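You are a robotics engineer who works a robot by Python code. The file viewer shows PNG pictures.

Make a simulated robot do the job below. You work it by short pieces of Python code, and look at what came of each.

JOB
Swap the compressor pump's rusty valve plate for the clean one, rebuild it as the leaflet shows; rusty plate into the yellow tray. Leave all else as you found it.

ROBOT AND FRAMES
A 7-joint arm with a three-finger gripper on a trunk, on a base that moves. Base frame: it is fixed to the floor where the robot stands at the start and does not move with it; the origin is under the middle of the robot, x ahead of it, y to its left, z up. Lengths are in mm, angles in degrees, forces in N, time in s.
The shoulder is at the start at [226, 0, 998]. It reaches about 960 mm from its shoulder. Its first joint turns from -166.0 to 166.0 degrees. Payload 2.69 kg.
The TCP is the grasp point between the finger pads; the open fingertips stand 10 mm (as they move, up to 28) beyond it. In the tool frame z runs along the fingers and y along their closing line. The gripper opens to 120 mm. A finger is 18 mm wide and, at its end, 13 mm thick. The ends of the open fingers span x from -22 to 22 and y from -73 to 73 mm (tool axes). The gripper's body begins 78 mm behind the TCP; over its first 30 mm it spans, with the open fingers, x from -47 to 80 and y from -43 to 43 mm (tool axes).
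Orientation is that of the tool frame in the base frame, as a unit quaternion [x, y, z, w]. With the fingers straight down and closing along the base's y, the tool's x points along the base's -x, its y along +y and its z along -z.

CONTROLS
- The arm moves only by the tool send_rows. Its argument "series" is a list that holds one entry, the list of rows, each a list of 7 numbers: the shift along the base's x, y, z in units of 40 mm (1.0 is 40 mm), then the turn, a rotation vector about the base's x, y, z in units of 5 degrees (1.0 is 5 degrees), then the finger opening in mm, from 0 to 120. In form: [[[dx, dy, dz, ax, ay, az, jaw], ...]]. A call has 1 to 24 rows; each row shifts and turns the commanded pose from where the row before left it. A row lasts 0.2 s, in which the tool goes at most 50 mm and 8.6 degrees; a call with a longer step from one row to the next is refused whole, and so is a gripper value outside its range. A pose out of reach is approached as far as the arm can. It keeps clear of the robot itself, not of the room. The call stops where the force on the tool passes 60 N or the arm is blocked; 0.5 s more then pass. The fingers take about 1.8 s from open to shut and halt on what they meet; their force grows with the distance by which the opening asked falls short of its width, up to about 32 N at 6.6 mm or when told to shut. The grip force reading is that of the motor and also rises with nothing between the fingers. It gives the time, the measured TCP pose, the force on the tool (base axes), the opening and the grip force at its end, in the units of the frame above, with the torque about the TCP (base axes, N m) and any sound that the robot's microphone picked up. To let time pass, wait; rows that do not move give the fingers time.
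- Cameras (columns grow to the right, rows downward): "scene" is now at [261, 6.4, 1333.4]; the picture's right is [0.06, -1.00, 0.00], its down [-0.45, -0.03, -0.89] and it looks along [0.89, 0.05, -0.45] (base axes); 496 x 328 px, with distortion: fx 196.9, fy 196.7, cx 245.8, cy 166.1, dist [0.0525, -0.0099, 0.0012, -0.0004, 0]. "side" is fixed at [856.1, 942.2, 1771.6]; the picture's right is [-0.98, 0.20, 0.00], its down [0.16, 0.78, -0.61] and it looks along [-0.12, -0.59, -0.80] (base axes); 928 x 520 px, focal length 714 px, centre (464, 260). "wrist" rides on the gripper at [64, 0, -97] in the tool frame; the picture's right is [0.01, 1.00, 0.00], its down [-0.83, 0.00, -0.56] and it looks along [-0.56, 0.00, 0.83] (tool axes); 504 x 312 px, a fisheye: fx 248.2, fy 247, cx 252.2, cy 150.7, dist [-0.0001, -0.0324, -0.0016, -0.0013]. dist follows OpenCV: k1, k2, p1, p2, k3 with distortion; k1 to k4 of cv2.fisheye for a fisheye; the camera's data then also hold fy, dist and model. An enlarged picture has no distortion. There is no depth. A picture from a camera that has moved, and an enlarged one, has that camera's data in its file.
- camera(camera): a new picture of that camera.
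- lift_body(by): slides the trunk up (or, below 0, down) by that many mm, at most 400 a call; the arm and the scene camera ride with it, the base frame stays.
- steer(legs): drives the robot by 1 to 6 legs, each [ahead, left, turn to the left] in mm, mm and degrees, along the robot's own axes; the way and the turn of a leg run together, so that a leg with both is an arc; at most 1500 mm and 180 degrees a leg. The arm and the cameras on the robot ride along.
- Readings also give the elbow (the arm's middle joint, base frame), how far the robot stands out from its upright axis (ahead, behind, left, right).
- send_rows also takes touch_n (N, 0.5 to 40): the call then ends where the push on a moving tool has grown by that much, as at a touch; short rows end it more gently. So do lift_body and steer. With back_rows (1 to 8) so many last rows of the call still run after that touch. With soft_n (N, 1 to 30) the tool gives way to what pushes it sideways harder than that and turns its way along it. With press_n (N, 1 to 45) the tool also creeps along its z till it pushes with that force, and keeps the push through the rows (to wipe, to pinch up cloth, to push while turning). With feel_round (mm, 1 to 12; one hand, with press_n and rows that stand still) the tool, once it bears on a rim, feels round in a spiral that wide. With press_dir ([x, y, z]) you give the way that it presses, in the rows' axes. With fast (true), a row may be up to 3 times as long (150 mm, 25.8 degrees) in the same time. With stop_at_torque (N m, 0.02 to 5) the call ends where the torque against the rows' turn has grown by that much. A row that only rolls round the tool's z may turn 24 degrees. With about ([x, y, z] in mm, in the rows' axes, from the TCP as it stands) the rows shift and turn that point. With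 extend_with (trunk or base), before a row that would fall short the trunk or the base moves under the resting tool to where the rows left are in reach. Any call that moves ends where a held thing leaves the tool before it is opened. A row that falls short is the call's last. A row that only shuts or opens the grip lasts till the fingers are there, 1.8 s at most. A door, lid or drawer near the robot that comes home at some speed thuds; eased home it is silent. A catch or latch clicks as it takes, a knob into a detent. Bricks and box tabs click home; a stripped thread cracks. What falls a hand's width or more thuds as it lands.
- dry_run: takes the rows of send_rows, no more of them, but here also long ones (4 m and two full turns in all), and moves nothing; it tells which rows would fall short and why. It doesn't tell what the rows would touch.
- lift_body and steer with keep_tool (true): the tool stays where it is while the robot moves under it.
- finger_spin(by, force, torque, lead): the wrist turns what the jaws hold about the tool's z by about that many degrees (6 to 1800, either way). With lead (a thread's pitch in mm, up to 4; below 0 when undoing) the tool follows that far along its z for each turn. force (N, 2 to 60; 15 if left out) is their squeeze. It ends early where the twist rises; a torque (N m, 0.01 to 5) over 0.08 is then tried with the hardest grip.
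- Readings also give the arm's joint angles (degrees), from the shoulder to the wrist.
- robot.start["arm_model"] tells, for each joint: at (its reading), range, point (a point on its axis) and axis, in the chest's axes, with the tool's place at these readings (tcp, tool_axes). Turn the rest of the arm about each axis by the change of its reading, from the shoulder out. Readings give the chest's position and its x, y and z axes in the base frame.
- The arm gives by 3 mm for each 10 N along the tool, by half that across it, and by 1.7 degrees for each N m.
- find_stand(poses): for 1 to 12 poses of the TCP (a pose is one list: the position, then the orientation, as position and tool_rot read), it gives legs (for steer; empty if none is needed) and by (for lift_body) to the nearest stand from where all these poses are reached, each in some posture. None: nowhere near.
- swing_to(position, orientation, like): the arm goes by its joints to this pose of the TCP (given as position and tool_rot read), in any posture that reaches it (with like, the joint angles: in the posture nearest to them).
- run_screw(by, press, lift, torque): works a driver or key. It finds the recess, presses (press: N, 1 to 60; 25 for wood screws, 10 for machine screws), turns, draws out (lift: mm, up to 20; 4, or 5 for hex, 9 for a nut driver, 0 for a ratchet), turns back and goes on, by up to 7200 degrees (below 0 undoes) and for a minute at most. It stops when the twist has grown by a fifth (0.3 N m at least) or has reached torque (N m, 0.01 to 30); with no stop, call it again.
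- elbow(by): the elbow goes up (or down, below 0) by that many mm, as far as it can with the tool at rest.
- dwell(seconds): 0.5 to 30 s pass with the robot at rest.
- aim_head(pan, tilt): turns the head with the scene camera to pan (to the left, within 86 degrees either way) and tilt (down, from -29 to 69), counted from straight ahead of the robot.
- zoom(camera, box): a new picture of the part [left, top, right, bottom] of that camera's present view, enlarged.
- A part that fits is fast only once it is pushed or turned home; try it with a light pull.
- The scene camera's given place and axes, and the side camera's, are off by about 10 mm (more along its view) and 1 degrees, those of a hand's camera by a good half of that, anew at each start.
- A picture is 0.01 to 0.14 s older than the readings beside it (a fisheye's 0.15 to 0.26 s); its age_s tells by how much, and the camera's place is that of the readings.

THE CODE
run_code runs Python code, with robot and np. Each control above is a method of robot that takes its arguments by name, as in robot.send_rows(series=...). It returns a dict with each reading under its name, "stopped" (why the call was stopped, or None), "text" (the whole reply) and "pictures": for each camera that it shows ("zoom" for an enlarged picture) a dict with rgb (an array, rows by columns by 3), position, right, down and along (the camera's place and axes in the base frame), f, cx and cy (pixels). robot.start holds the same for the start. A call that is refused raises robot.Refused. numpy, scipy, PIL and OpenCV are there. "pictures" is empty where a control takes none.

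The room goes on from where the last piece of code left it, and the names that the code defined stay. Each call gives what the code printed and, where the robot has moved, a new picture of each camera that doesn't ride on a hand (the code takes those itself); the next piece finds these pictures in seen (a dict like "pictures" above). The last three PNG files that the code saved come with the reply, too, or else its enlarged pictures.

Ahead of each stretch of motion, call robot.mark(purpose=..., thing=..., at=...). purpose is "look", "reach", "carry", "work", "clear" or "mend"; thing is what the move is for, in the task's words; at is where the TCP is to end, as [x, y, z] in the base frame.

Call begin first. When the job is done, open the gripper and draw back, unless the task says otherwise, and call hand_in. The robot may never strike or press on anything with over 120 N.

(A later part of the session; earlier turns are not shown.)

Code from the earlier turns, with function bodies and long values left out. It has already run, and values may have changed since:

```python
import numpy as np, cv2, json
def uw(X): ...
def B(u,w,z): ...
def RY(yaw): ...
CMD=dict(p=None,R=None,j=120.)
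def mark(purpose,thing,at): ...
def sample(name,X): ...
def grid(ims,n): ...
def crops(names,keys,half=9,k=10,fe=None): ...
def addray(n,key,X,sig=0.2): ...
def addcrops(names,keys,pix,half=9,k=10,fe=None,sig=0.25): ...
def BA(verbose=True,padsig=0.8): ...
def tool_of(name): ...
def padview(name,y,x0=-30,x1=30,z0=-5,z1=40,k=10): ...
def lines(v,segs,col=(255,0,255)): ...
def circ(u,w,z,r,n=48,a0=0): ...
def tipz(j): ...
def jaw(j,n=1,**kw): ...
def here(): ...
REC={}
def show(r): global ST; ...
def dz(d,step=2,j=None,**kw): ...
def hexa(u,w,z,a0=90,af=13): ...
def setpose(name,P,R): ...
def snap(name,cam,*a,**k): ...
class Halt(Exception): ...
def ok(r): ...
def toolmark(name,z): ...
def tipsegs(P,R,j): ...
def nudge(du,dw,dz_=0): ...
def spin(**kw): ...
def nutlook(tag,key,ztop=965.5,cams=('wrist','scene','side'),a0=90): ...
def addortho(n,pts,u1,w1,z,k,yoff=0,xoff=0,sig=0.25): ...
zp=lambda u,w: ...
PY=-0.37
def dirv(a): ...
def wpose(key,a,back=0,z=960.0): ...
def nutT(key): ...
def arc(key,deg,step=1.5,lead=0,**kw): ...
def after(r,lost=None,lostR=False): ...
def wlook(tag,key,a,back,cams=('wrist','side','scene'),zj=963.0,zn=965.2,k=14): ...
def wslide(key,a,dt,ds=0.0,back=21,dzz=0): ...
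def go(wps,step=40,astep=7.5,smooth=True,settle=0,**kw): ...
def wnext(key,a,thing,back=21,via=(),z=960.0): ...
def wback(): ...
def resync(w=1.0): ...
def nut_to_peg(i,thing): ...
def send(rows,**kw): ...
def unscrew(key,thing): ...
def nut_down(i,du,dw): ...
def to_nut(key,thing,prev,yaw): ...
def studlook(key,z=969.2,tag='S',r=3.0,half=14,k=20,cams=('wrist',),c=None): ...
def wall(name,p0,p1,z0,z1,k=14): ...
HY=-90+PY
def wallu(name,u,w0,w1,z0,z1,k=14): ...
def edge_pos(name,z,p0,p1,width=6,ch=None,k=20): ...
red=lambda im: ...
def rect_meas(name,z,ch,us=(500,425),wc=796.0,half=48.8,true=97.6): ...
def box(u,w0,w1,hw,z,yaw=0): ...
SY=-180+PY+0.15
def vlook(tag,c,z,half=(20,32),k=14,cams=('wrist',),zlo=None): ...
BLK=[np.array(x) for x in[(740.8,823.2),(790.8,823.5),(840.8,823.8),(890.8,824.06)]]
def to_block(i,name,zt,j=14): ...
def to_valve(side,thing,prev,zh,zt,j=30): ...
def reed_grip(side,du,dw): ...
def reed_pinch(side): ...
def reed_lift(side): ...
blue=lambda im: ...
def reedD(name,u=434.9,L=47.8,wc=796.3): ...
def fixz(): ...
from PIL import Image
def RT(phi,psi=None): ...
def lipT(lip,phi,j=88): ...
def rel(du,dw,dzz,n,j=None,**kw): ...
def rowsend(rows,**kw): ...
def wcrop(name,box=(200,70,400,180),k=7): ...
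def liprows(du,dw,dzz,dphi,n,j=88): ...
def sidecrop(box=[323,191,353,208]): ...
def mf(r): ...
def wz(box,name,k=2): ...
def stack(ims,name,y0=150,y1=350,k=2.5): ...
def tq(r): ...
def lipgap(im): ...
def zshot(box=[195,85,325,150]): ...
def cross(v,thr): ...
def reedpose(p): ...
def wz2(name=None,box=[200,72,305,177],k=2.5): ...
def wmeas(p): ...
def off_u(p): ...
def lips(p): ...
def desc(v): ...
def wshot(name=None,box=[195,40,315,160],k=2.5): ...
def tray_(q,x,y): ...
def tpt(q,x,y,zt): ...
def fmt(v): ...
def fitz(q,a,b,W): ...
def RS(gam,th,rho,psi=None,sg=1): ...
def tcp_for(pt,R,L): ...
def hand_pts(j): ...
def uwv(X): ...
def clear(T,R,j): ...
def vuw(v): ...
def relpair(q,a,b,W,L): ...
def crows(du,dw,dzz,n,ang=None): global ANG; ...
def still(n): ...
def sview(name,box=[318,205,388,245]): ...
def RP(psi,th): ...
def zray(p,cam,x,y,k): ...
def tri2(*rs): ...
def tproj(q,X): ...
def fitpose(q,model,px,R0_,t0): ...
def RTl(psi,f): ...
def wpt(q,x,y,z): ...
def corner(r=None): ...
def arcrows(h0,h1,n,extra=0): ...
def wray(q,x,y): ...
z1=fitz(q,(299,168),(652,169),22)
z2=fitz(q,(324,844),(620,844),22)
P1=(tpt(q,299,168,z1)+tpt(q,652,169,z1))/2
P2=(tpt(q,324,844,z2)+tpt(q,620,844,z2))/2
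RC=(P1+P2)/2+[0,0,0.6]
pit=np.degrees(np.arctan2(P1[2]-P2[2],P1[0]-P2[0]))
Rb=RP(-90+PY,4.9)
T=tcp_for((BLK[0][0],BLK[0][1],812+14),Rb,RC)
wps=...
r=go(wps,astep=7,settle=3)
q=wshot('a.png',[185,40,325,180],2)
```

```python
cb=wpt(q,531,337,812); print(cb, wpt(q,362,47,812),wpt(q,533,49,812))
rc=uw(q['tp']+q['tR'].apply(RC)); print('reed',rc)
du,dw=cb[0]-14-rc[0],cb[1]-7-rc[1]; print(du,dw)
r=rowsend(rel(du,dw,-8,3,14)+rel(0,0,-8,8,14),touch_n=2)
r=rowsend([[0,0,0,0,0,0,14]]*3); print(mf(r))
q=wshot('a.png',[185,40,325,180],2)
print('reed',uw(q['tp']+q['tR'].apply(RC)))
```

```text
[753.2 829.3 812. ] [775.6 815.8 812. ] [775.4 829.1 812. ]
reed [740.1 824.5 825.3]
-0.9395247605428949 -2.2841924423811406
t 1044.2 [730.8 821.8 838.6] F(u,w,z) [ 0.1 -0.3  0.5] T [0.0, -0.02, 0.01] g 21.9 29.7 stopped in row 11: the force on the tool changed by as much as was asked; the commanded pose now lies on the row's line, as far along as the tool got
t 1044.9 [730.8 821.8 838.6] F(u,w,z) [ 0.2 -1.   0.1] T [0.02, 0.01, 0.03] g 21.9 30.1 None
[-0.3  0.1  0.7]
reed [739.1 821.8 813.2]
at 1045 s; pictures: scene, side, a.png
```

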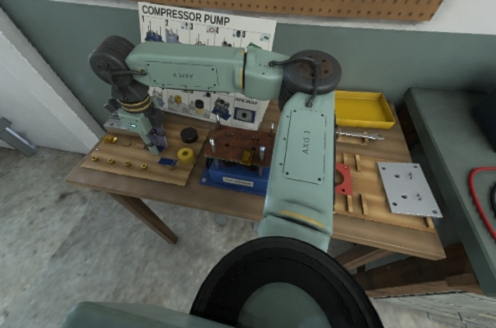

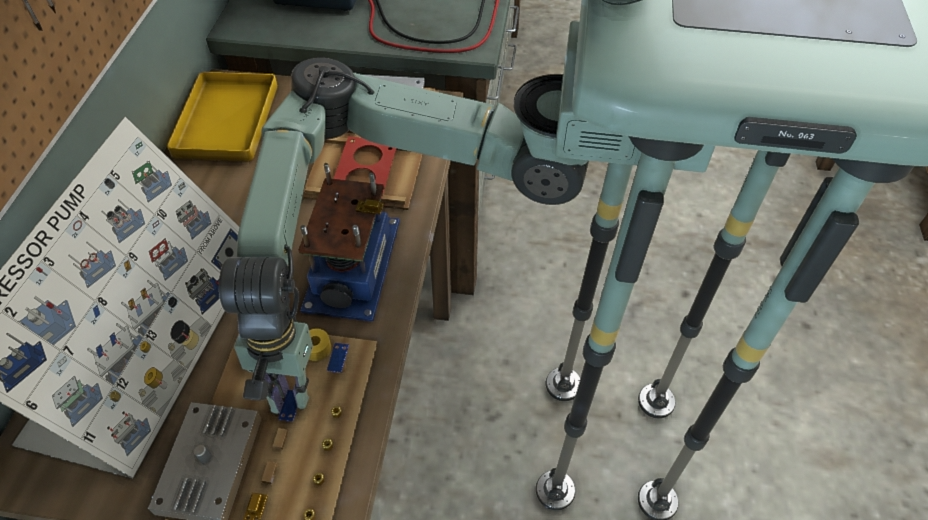

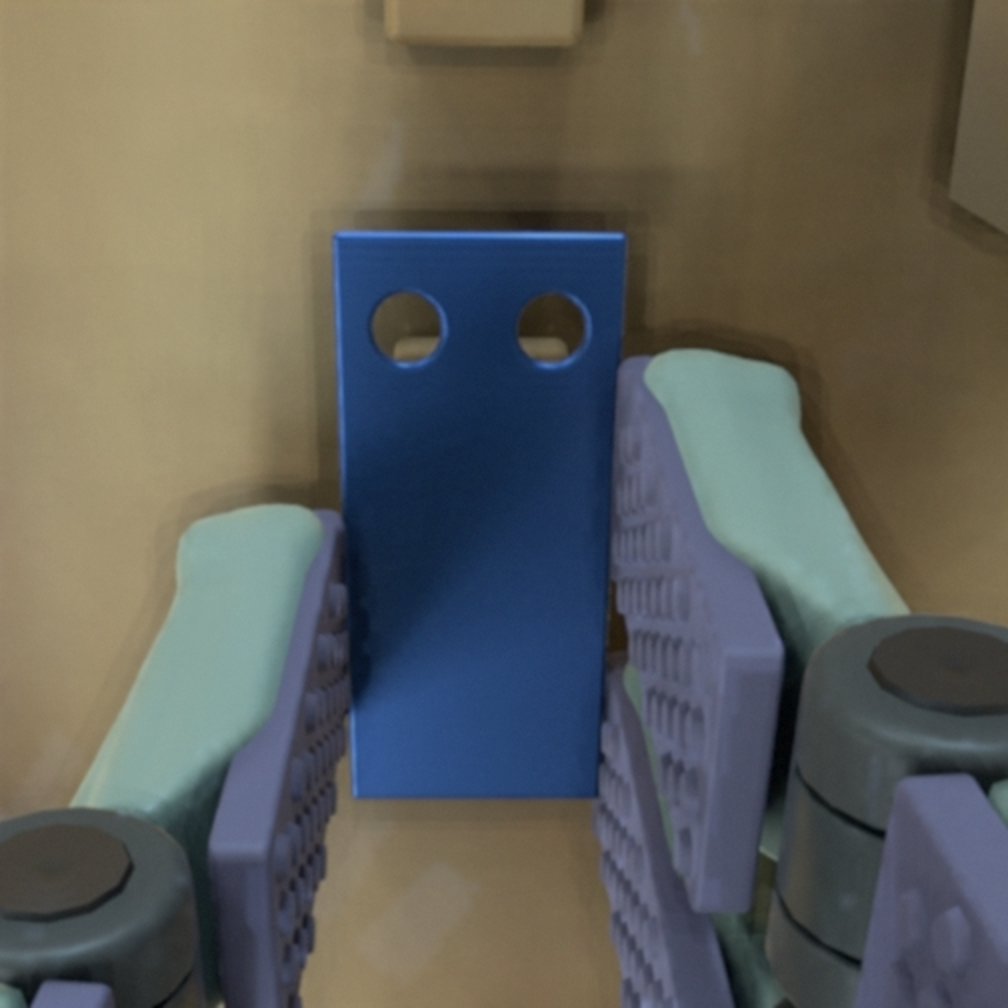

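```python
REC['reedR']=uw(q['tp']+q['tR'].apply(RC)); REC['reedR_tcp']=uw(q['tp'])
mark('clear','right reed',(731,822,870))
r=rowsend([[0,0,0,0,0,0,29]]*2)
CMD['R']=Rb
print(clear((444.3,756.5,961),RY(SY),20))
r=go([((730.5,821.8,862),Rb,29,12)],smooth=False)
mark('reach','brass stop',(444.3,756.5,961))
wps=[((712,819,930),RP(-95,3),29,35),((610,800,1008),RY(-125),20,45),((470,762,1014),RY(-172),20,45),((444.3,756.5,1003),RY(SY),20,25),((444.3,756.5,982),RY(SY),20,15)]
r=go(wps,astep=8,settle=3)
q=wshot('a.png',[195,40,315,160],2)
sview('b.png',[255,375,325,435])
print(uw(q['tp']))
```

```text
t 1045.7 [730.8 821.8 838.6] F(u,w,z) [-0.2 -0.2  0.7] T [0.02, -0.02, 0.02] g 29.1 0.1 None
(4.5, 5.2)
t1046.6 read [731.7, 821.5, 863.2] F [-0.6, 1.1, 0.4] T [-0.04, -0.02, 0.02] g 29.1 0.1 J [7, 101, -84, 104, -78, 88, 8]
    est [730.62, 821.7, 862.49] rot [3.87, 3.89, -90.31] resid [0.3, -0.2, 1.2] [0.01, 0.13, -0.01]
t1051.1 read [443.3, 757.1, 981.9] F [0.7, 0.5, 0.0] T [0.02, 0.0, -0.01] g 19.9 0.1 J [59, 112, -57, 131, -52, 97, 81]
    mean force: [0.37, -0.1, -0.31]
    est [443.4, 756.86, 981.93] rot [-0.08, -0.2, 179.82] resid [-1.3, 0.5, -0.1] [-0.24, 0.1, 0.08]
[442.6 756.9 981.9]
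at 1051 s; pictures: scene, side, a.png, b.png
```

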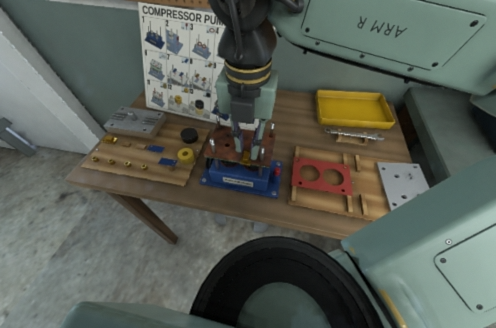

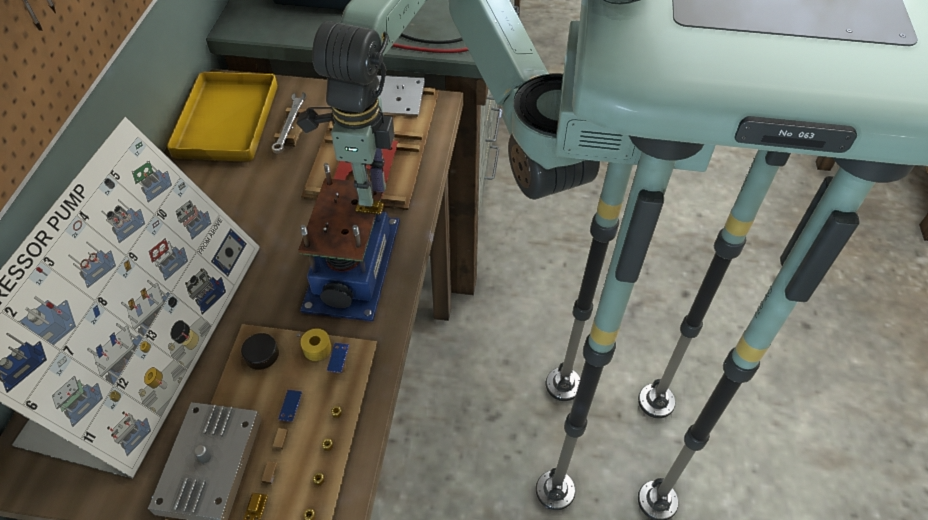

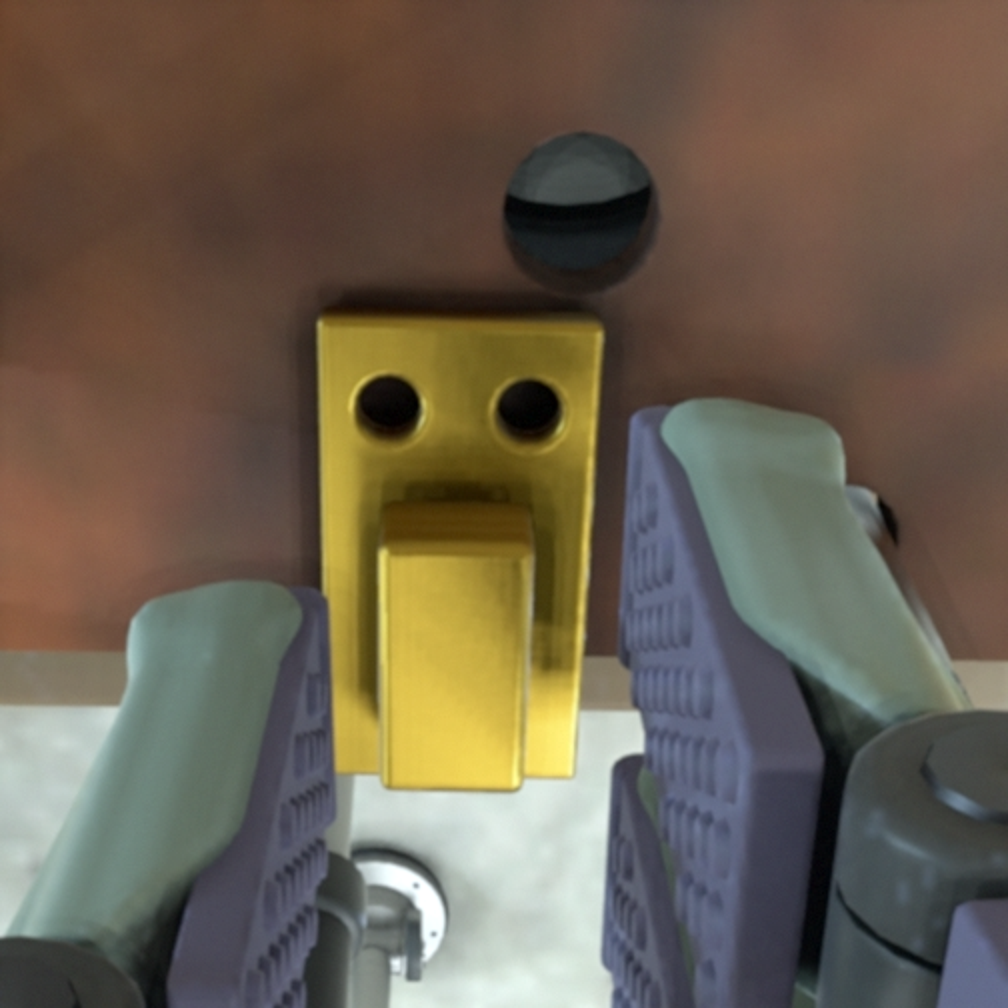

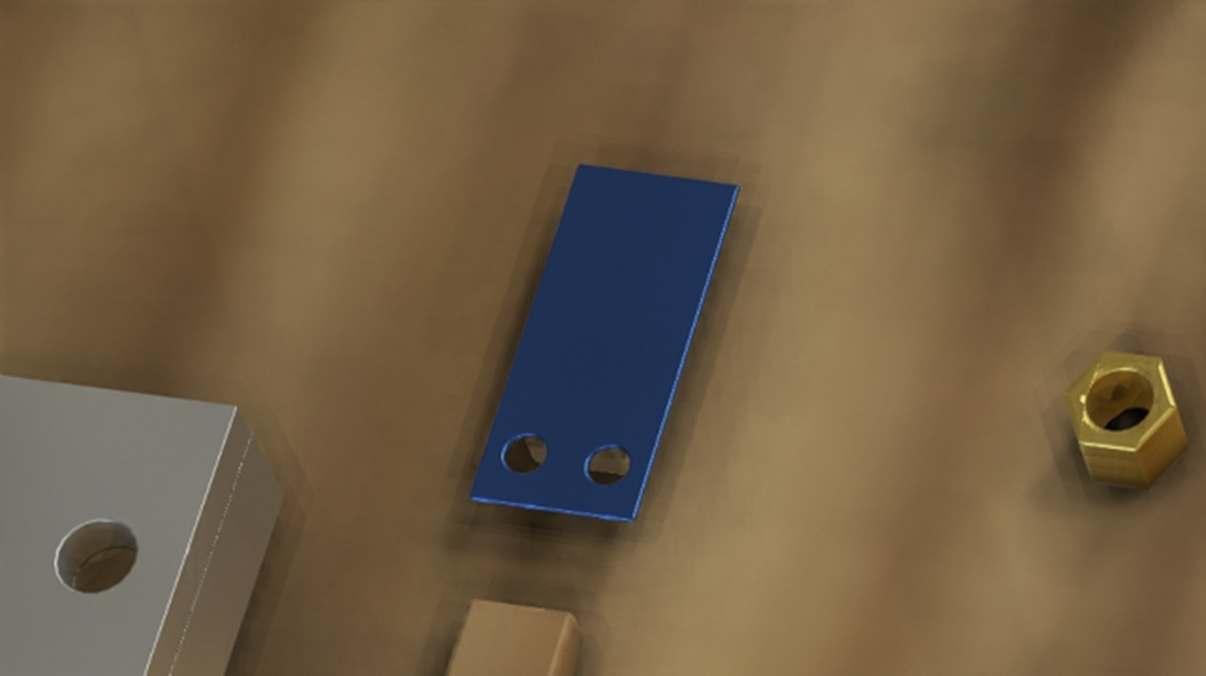

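```python
z=fitz(q,(317,320),(605,322),22); a=tpt(q,317,320,z); b=tpt(q,605,322,z); print(z,a,b)
yc=(a[1]+b[1])/2; xh=(a[0]+b[0])/2
# boss centre is 22.5 from the hole end
du=-yc; dw=xh-22.5; dzz=-(z-31.9); print(du,dw,dzz)
r=rowsend(rel(du,dw,dzz+5,3,20)+rel(0,0,-5,3,20),touch_n=4)
r=rowsend([[0,0,0,0,0,0,4]]*4)
q=wshot('a.png',[195,40,315,160],2)
```

```text
52.42524201384061 [ 20.  -11.9  52.4] [20.  10.1 52.4]
0.9496173324133741 -2.5085853446847217 -20.52524201384061
t 1052.7 [444.1 753.3 962.1] F(u,w,z) [-0.1 -0.6  0. ] T [0.0, 0.01, -0.01] g 20.4 0.0 None
t 1054.0 [444.3 753.3 962. ] F(u,w,z) [-0.2 -0.3 -0.2] T [-0.05, 0.02, 0.03] g 12.3 22.3 None
at 1054 s; pictures: scene, side, a.png
```

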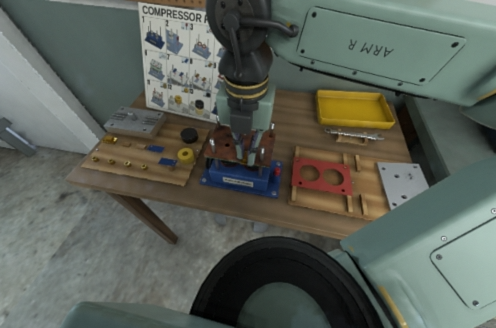

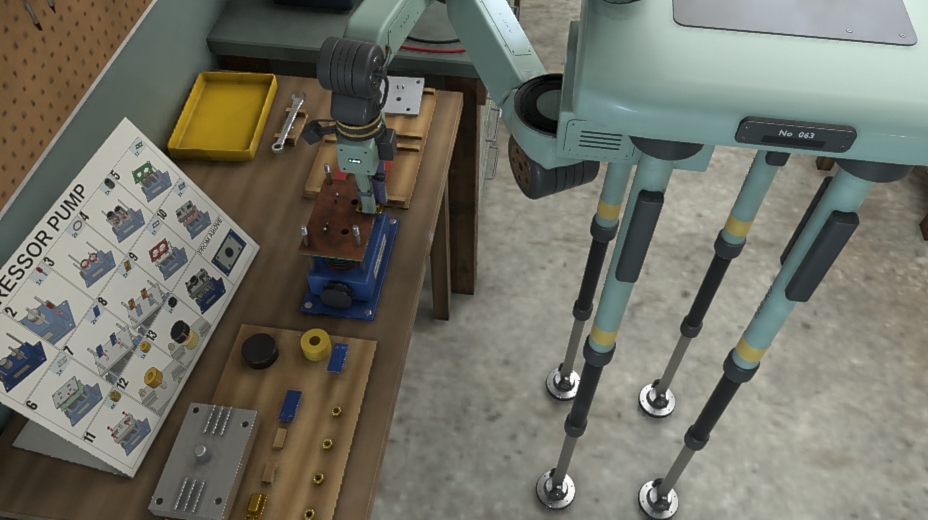

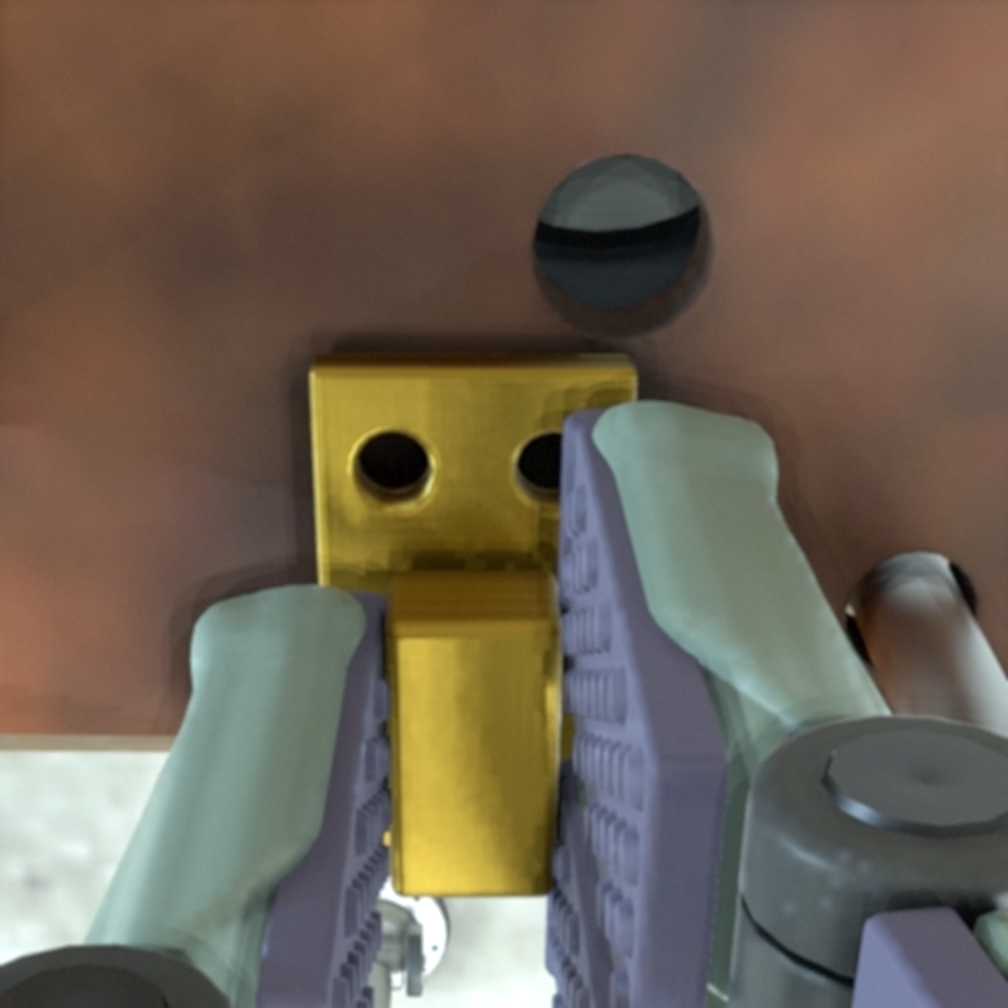

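```python
z=fitz(q,(309,367),(639,369),22); a=tpt(q,309,367,z); b=tpt(q,639,369,z); print(z,a,b)
SC=np.array([(a[0]+b[0])/2-20,0,z+4])
T=tcp_for((789.8,822.6,812.5+12),RY(HY),SC); print(T)
CMD['R']=RY(SY); CMD['j']=4
mark('carry','brass stop',(T[0],T[1],T[2]-12))
wps=[((444.3,753.5,1005),RY(SY),4,18),((475,762,1020),RY(-172),4,30),((630,800,1012),RY(-128),4,42),((765,820,935),RY(-95),4,42),((T[0],T[1],T[2]+22),RY(HY),4,28),(T,RY(HY),4,12)]
r=go(wps,astep=8,settle=3)
q=wshot('a.png',[185,40,325,180],2)
print(uw(q['tp']))
```

```text
32.06069975308893 [ 22.8 -11.1  32.1] [22.8 10.9 32.1]
(np.float64(786.9768702303941), np.float64(822.581768769987), np.float64(860.5606997530889))
t1058.9 read [788.9, 823.3, 859.5] F [-0.2, -0.2, -0.5] T [0.02, -0.01, -0.01] g 12.0 22.2 J [-6, 101, -87, 91, -79, 93, 7]
    est [788.05, 823.08, 860.0] rot [-0.0, 0.08, -90.49] resid [1.5, 0.7, -0.8] [-0.09, 0.08, -0.21]
t1059.4 read [788.8, 823.5, 859.4] F [0.2, 0.0, 0.0] T [0.03, 0.05, 0.02] g 12.0 23.1 J [-6, 101, -87, 91, -79, 93, 7]
    mean force: [-0.38, 0.1, -0.51]
    est [788.05, 823.08, 860.0] rot [-0.0, 0.08, -90.49] resid [0.3, 0.4, -0.3] [0.01, -0.02, -0.1]
[787.9 823.5 859.9]
at 1059 s; pictures: scene, side, a.png
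```

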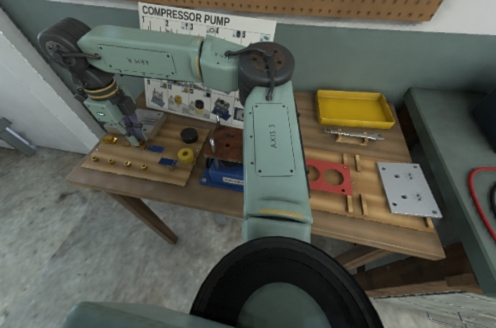

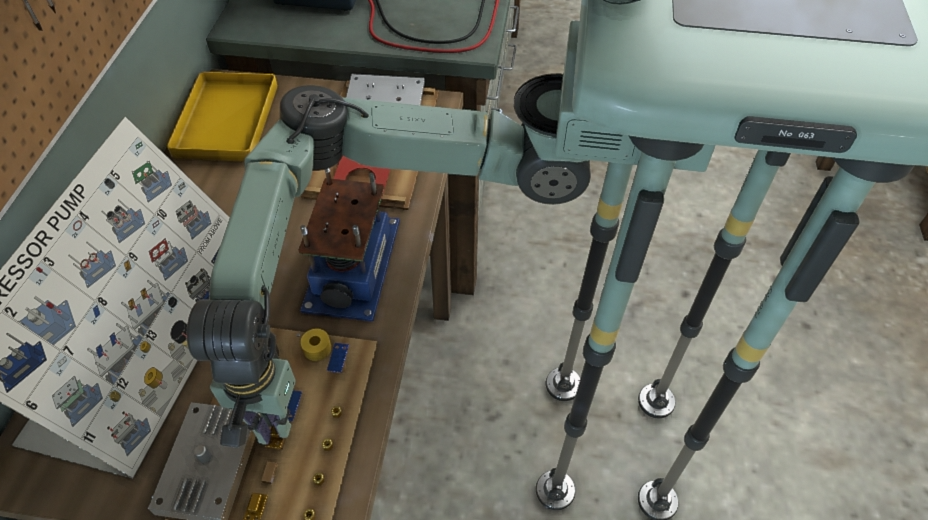

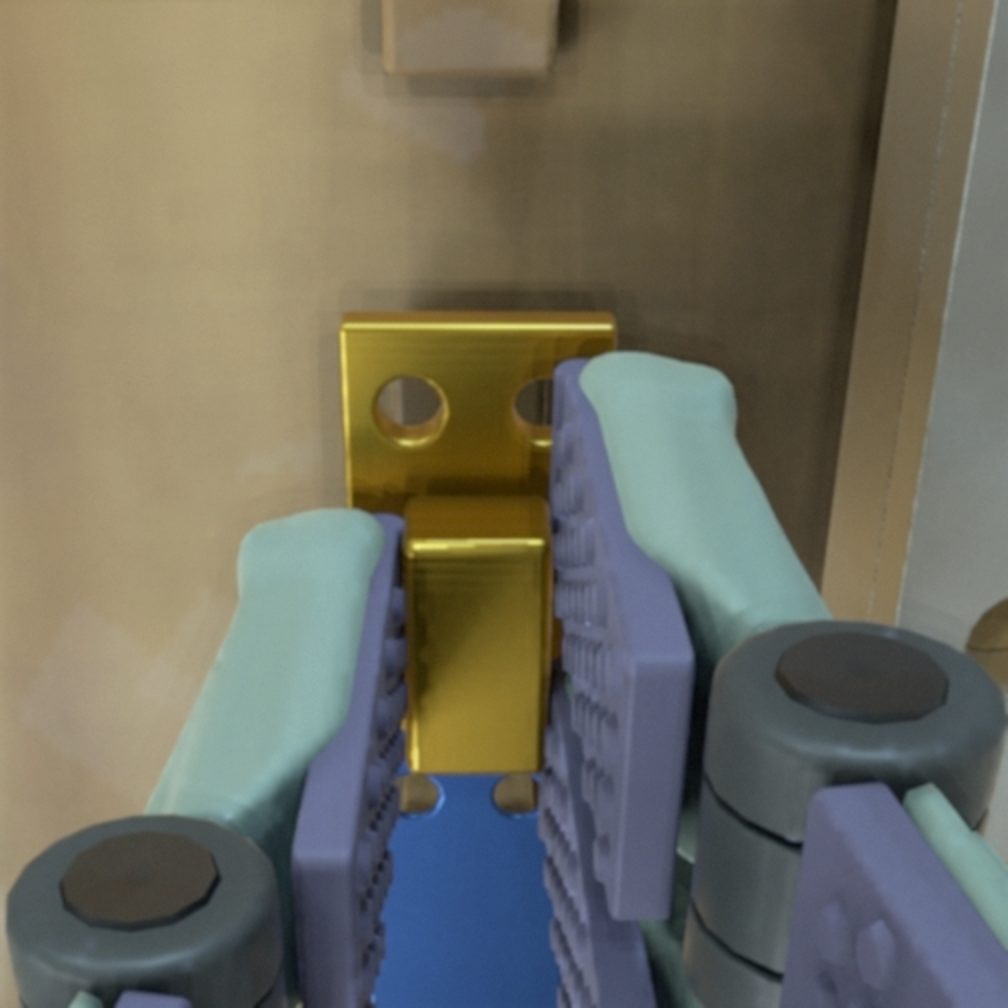

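```python
print(wpt(q,385,73,812.5),wpt(q,552,75,812.5))
r=rowsend(rel(-0.3,-0.7,-7,2,4)+rel(0,0,-8,8,4),touch_n=2.5)
mark('clear','brass stop',(787.5,822.6,880))
r=rowsend([[0,0,0,0,0,0,20]]*3)
q=wshot('a.png',[185,40,325,180],2)
REC['stop1']=uw(q['tp']+q['tR'].apply(SC)); print(REC['stop1'])
z=robot.zoom(camera='side',box=[150,55,300,175])['pictures']['zoom']; Image.fromarray(z['rgb']).save('b.png'); ZS=z
z=robot.zoom(camera='scene',box=[300,75,410,145])['pictures']['zoom']; Image.fromarray(z['rgb']).resize((992,632),Image.BICUBIC).save('c.png'); ZC=z
print(ZS['rgb'].shape,ZC['rgb'].shape)
```

```text
[826.3 816.3 812.5] [826.1 829.8 812.5]
t 1061.8 [787.  823.1 849.4] F(u,w,z) [-1.  -0.3  0.4] T [0.0, 0.0, 0.02] g 12.0 22.6 stopped in row 9: the force on the tool changed by as much as was asked; the commanded pose now lies on the row's line, as far along as the tool got
t 1062.7 [788.  824.7 849.2] F(u,w,z) [-0.1 -0.2  0.9] T [0.0, -0.03, 0.0] g 20.4 0.0 None
[789.2 824.  812.5]
(520, 928, 3) (324, 496, 3)
at 1063 s; pictures: scene, side, a.png, b.png, c.png
```

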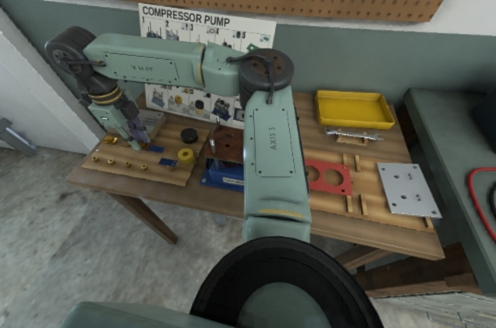

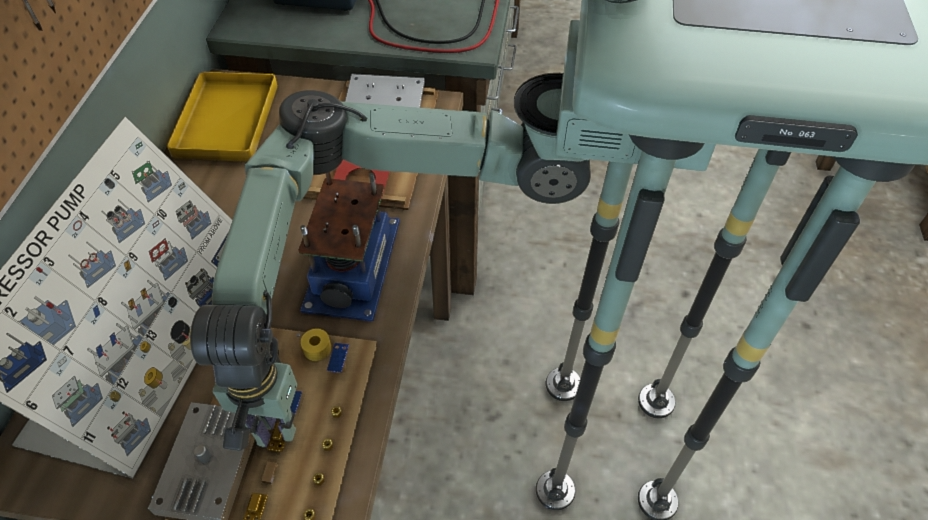

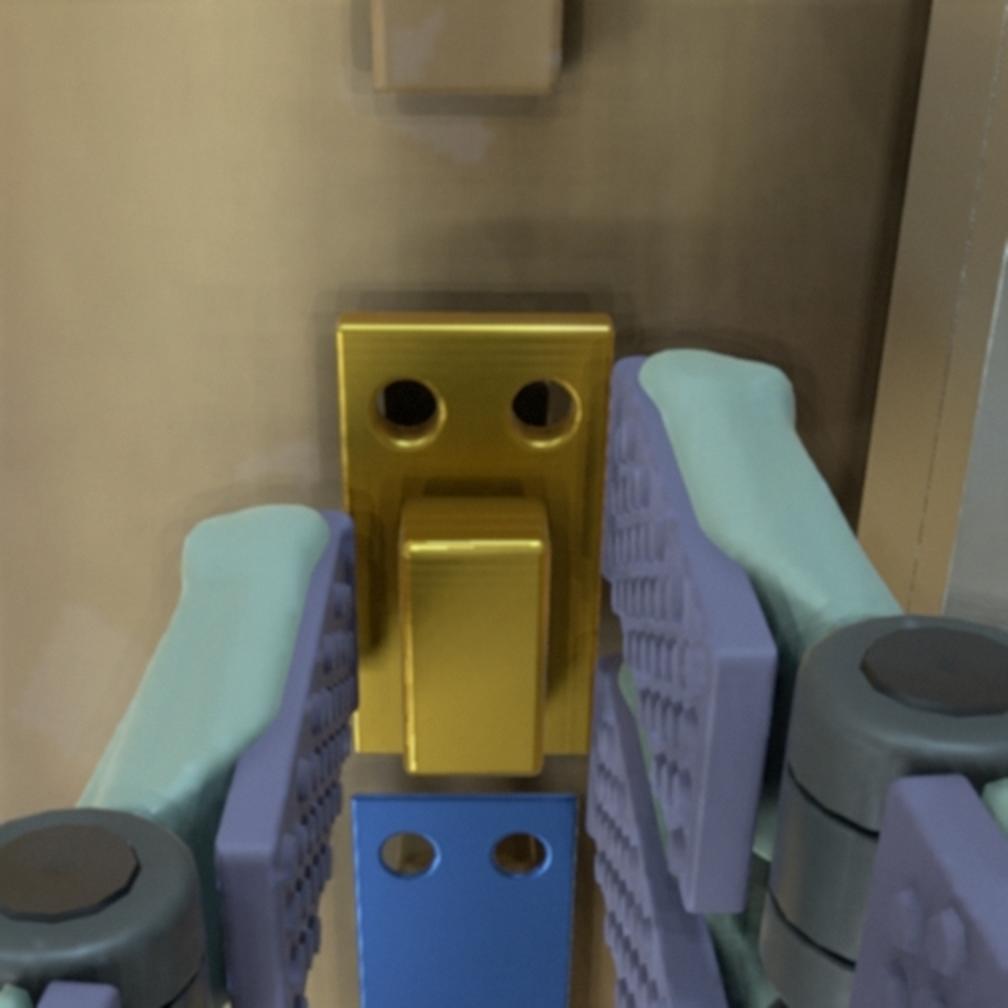

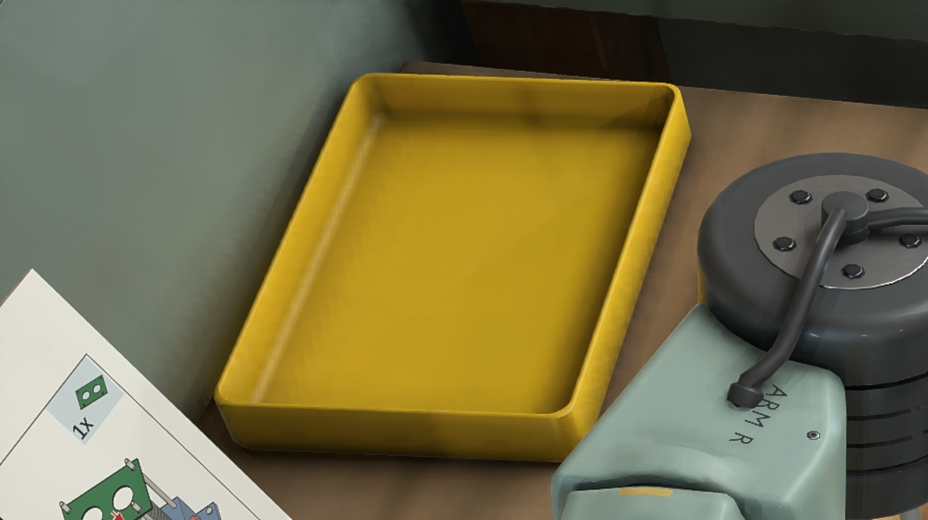

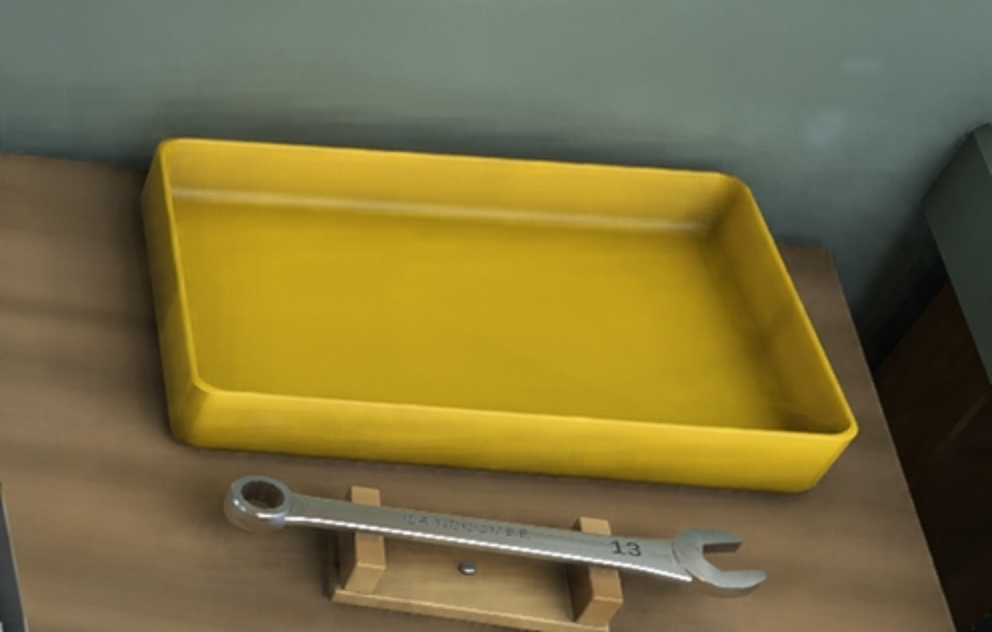

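```python
S={'RL':(212,403),'RR':(359,73),'FR':(682,84),'FL':(570,417)}; C={'RL':(162,137),'RR':(744,175),'FR':(862,436),'FL':(193,393)}
TR={}
for k_ in S:
    X,e=tri2(zray(ZS,'side',*S[k_],1),zray(ZC,'scene',C[k_][0]/2,C[k_][1]/1.951,1)); TR[k_]=X; print(k_,X,round(e,1))
tc=np.mean(list(TR.values()),0); print(tc)
for psi in (HY,):
  for tilt in (0,10):
    R=RT(tilt,psi); 
    d=B(tc[0],tc[1],826)-CMD['p']; rv=(R*CMD['R'].inv()).as_rotvec(degrees=True)
    d1=B(466,797,1010)-CMD['p']; d2=B(tc[0],tc[1],900)-B(466,797,1010); d3=np.array([0,0,-74.])
    print(tilt, vuw(R.apply([0,0,1])), robot.dry_run(series=[[list(d1/40)+[0,0,0,100],list(d2/40)+list(rv/5)+[100],list(d3/40)+[0,0,0,100]]])['text'])
```

```text
RL [ 264.3 1201.1  825.5] 0.6
RR [  37.6 1219.3  825.2] 0.6
FR [  26.8 1061.8  827.5] 0.5
FL [ 253.2 1042.2  826.6] 0.4
[ 145.5 1131.1  826.2]
0 [ 0.  0. -1.] every row is in reach
10 [ 0.  -0.2 -1. ] would fall short: row 2, 3 (row 2: the arm is stretched; short by 12.0 mm and 0.0 degrees; another posture of the arm reaches the last pose; with extend_with the robot looks for a place from which the rows are in reach)
at 1063 s; pictures: scene, side
```

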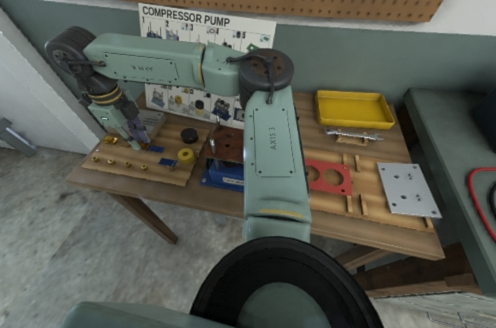

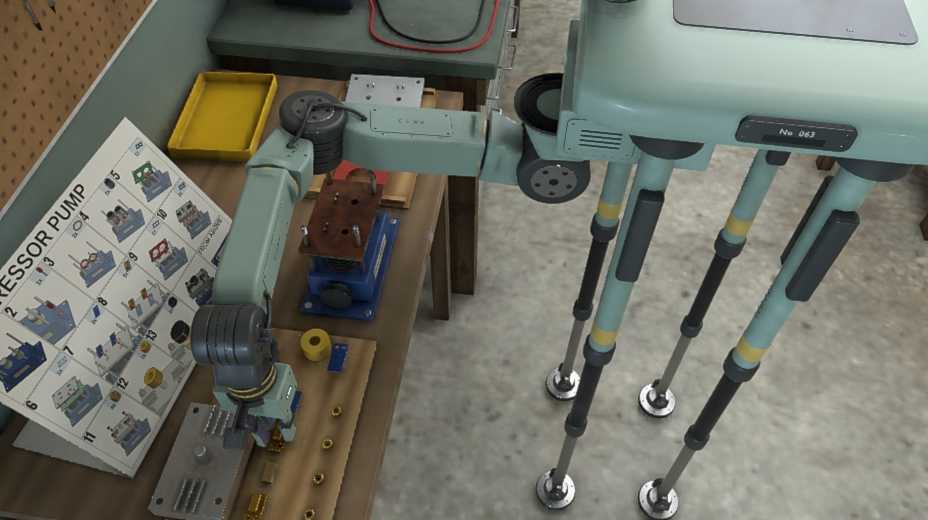

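```python
CMD['R']=RY(HY); CMD['j']=20
mark('reach','rusty valve plate',(465.7,796.5,940))
wps=[((787,824,875),RY(HY),20,14),((750,820,950),RY(HY),108,40),((620,805,1015),RY(HY),108,45),((490,797,1015),RY(HY),108,45),((465.7,796.5,1000),RY(HY),108,25),((465.7,796.5,975),RY(HY),108,15)]
r=go(wps,astep=8,settle=3)
q=wshot('a.png',[130,10,380,260],2)
print(uw(q['tp']))
sview('b.png',[285,165,405,270])
```

```text
t1067.0 read [466.1, 794.5, 974.1] F [-0.5, -0.2, 0.7] T [-0.0, 0.02, 0.0] g 108.4 0.1 J [50, 107, -62, 126, -59, 101, -7]
    mean force: [0.18, -0.1, -0.26]
    est [465.46, 795.18, 975.25] rot [0.0, 0.07, -90.26] resid [-0.3, -1.9, 0.4] [-0.08, 0.08, 0.19]
[464.6 794.8 976.6]
at 1067 s; pictures: scene, side, a.png, b.png
```

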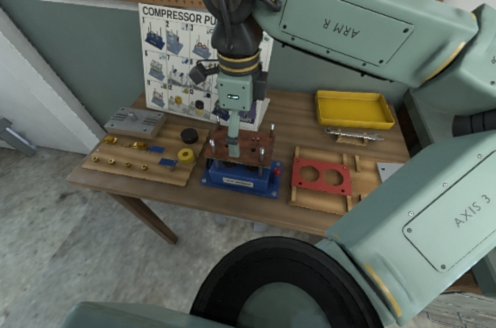

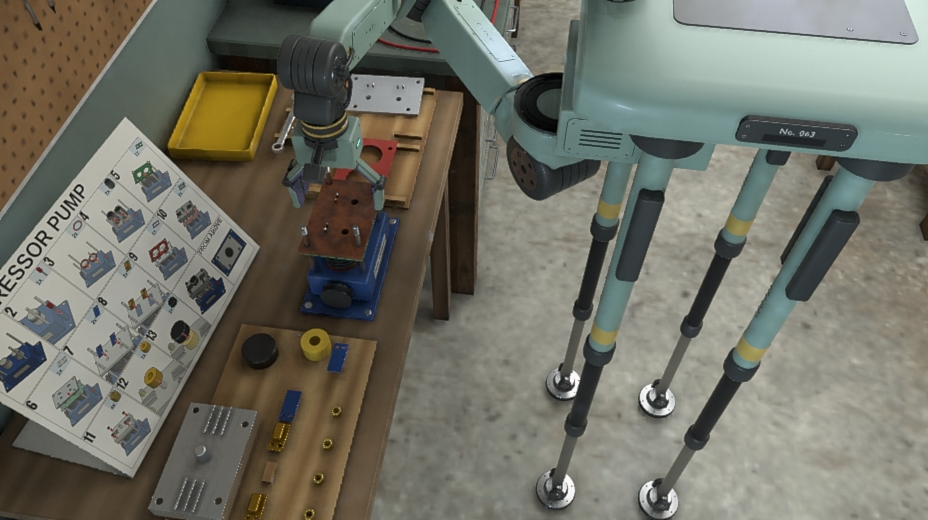

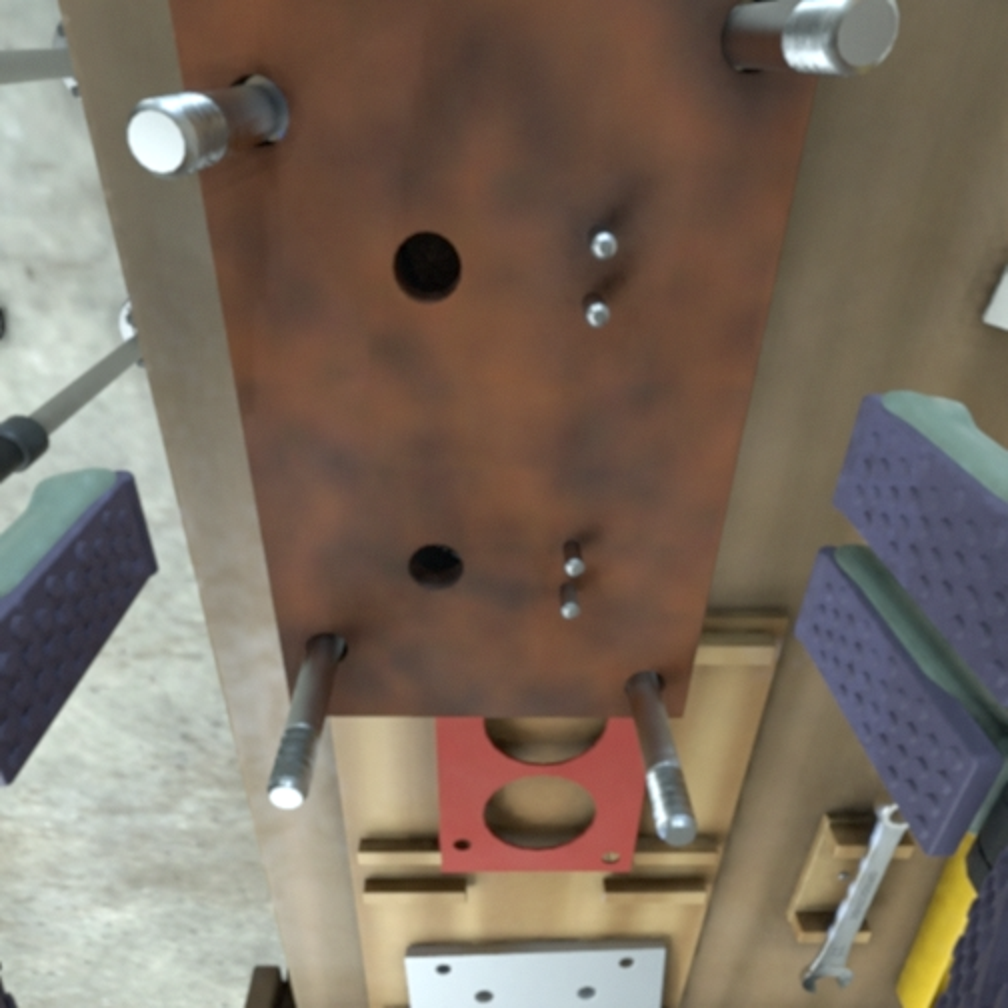

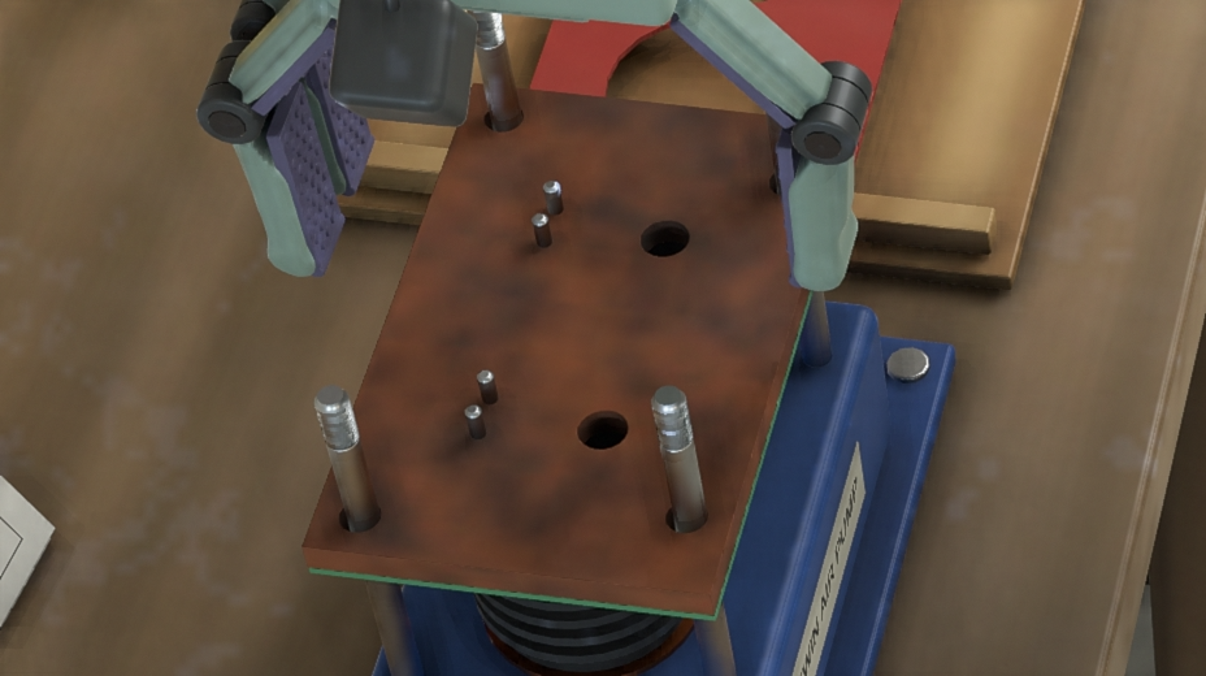

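```python
zt=q['tp'][2]-925.3
for n,(x,y) in dict(f0=(173,10),f1=(212,255),f2=(280,650),r0=(815,92),r1=(760,345),r2=(683,716)).items(): print(n,fmt(tpt(q,x,y,zt)),fmt(wpt(q,x,y,925.3)))
for n,(x,y) in dict(FL=(157,141),FR=(287,797),RL=(866,31),RR=(679,828)).items(): print(n,fmt(tpt(q,x,y,q['tp'][2]-969.2)),fmt(wpt(q,x,y,969.2)))
for n,(x,y) in dict(a=(604,244),b=(598,314),c=(574,567),d=(570,610)).items(): print(n,fmt(wpt(q,x,y,935.3)))
for n,(x,y) in dict(pl=(427,266),pr=(436,566)).items(): print(n,fmt(wpt(q,x,y,925.3)))
print(REC)
```

```text
f0 [66.83, -47.04, 51.32] [531.67, 748.06, 925.30]
f1 [32.44, -47.76, 51.32] [497.30, 747.23, 925.30]
f2 [-55.60, -48.41, 51.32] [409.36, 746.32, 925.30]
r0 [57.20, 51.39, 51.32] [521.70, 846.52, 925.30]
r1 [17.24, 50.81, 51.32] [481.72, 845.78, 925.30]
r2 [-77.12, 50.36, 51.32] [387.41, 844.96, 925.30]
FL [53.58, -37.60, 7.42] [518.33, 757.39, 969.20]
FR [-55.82, -37.92, 7.42] [409.09, 756.74, 969.20]
RL [64.31, 39.48, 7.42] [528.80, 834.56, 969.20]
RR [-65.25, 38.36, 7.42] [399.27, 832.93, 969.20]
a [501.14, 813.67, 935.30]
b [490.07, 813.62, 935.30]
c [439.06, 812.90, 935.30]
d [428.12, 812.76, 935.30]
pl [495.56, 784.42, 925.30]
pr [432.90, 783.92, 925.30]
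{'cover_on': (array([465.4, 796.5, 993.2]), Rotation.from_matrix(array([[-0.9,  0.3, -0. ],
                            [ 0.3,  0.9, -0. ],
                            [ 0. , -0. , -1. ]]))), 'cover_off': (array([660.1, 894.9, 836.2]), Rotation.from_matrix(array([[-0.9,  0.3, -0. ],
                            [ 0.3,  0.9,  0. ],
                            [ 0. , -0. , -1. ]]))), 'filter_on': (array([464.8, 797.2, 989.2]), Rotation.from_matrix(array([[-0.9,  0.3,  0. ],
                            [ 0.3,  0.9,  0. ],
                            [-0. ,  0. , -1. ]]))), 'filter_off': (array([651.2, 828.5, 943. ]), Rotation.from_matrix(array([[-0.9,  0.3,  0. ],
                            [ 0.3,  0.9, -0. ],
                            [-0. , -0. , -1. ]]))), 'wrench': (array([163.6, 994.9, 837.6]), Rotation.from_matrix(array([[ 0.3,  0.9,  0. ],
                            [ 0.9, -0.3,  0. ],
                            [ 0. ,  0. , -1. ]]))), 'wrench2': (array([162.9, 995.1, 838.3]), Rotation.from_matrix(array([[ 0.3,  0.9,  0. ],
                            [ 0.9, -0.3,  0. ],
                            [ 0. ,  0. , -1. ]]))), 'head_on': (array([465.5, 796.4, 951. ]), Rotation.from_matrix(array([[ 0.3,  0.9, -0. ],
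                            [ 0.9, -0.3, -0. ],
                            [-0. , -0. , -1. ]]))), 'head_off': (array([841.7, 906.1, 835.4]), Rotation.from_matrix(array([[ 0.3,  0.9,  0. ],
                            [ 0.9, -0.3,  0. ],
                            [ 0. , -0. , -1. ]]))), 'gasket_on': (array([465.5, 796. , 944.9]), Rotation.from_matrix(array([[ 0.3,  0.9, -0. ],
                            [ 0.9, -0.3,  0. ],
                            [ 0. , -0. , -1. ]]))), 'gasket_off': (array([250.4, 823.7, 834.2]), Rotation.from_matrix(array([[ 0.3,  0.9, -0. ],
                            [ 0.9, -0.3, -0. ],
                            [-0. , -0. , -1. ]]))), 'stopR_on': (array([434.6, 799.6, 955.7]), Rotation.from_matrix(array([[ 0.9, -0.3, -0. ],
                            [-0.3, -0.9,  0. ],
                            [-0. , -0. , -1. ]]))), 'stopR_off': (array([892. , 824.6, 841. ]), Rotation.from_matrix(array([[ 0.3,  0.9,  0. ],
                            [ 0.9, -0.3, -0. ],
                            [-0. ,  0. , -1. ]]))), 'stopL_on': (array([496.8, 799.5, 956. ]), Rotation.from_matrix(array([[ 0.9, -0.3, -0. ],
                            [-0.3, -0.9,  0. ],
                            [-0. ,  0. , -1. ]]))), 'stopL_off': (array([791.1, 824.1, 842.8]), Rotation.from_matrix(array([[ 0.3,  0.9, -0. ],
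                            [ 0.9, -0.3,  0. ],
                            [ 0. , -0. , -1. ]]))), 'reedR_on': (array([434.9, 796. , 949.3]), Rotation.from_matrix(array([[ 0.9, -0.3, -0. ],
                            [-0.3, -0.9, -0. ],
                            [ 0. ,  0. , -1. ]]))), 'reedL': array([666. , 767.8, 839.1]), 'reedR': array([739.1, 821.8, 813.2]), 'reedR_tcp': array([730.1, 821.8, 840.2]), 'stop1': array([789.2, 824. , 812.5])}
at 1067 s; pictures: none, as the robot has not moved
```

```python
def relR(du,dw,dzz,dpsi,n,j):
    d=B(du,dw,dzz)-B(0,0,0); return [[d[0]/40/n,d[1]/40/n,d[2]/40/n,0,0,dpsi/5/n,j]]*n
r=rowsend(relR(-0.8,1.4,-27,-0.5,3,106)+rel(0,0,-8.5,3,106)+[[0,0,0,0,0,0,106]]*3)
CMD['R']=RY(HY-0.5)
q=wshot('a.png',[110,10,400,300],2)
print(uw(q['tp']))
z=robot.zoom(camera='scene',box=[200,125,280,180])['pictures']['zoom']; Image.fromarray(z['rgb']).resize((992,682),Image.BICUBIC).save('c.png')
sview('b.png',[350,195,400,232])
```

```text
t 1068.9 [465.1 796.1 937.5] F(u,w,z) [-0.8 -1.4  0.1] T [0.01, -0.02, 0.02] g 106.3 0.1 None
[463.9 795.5 939.1]
at 1069 s; pictures: scene, side, a.png, c.png, b.png
```

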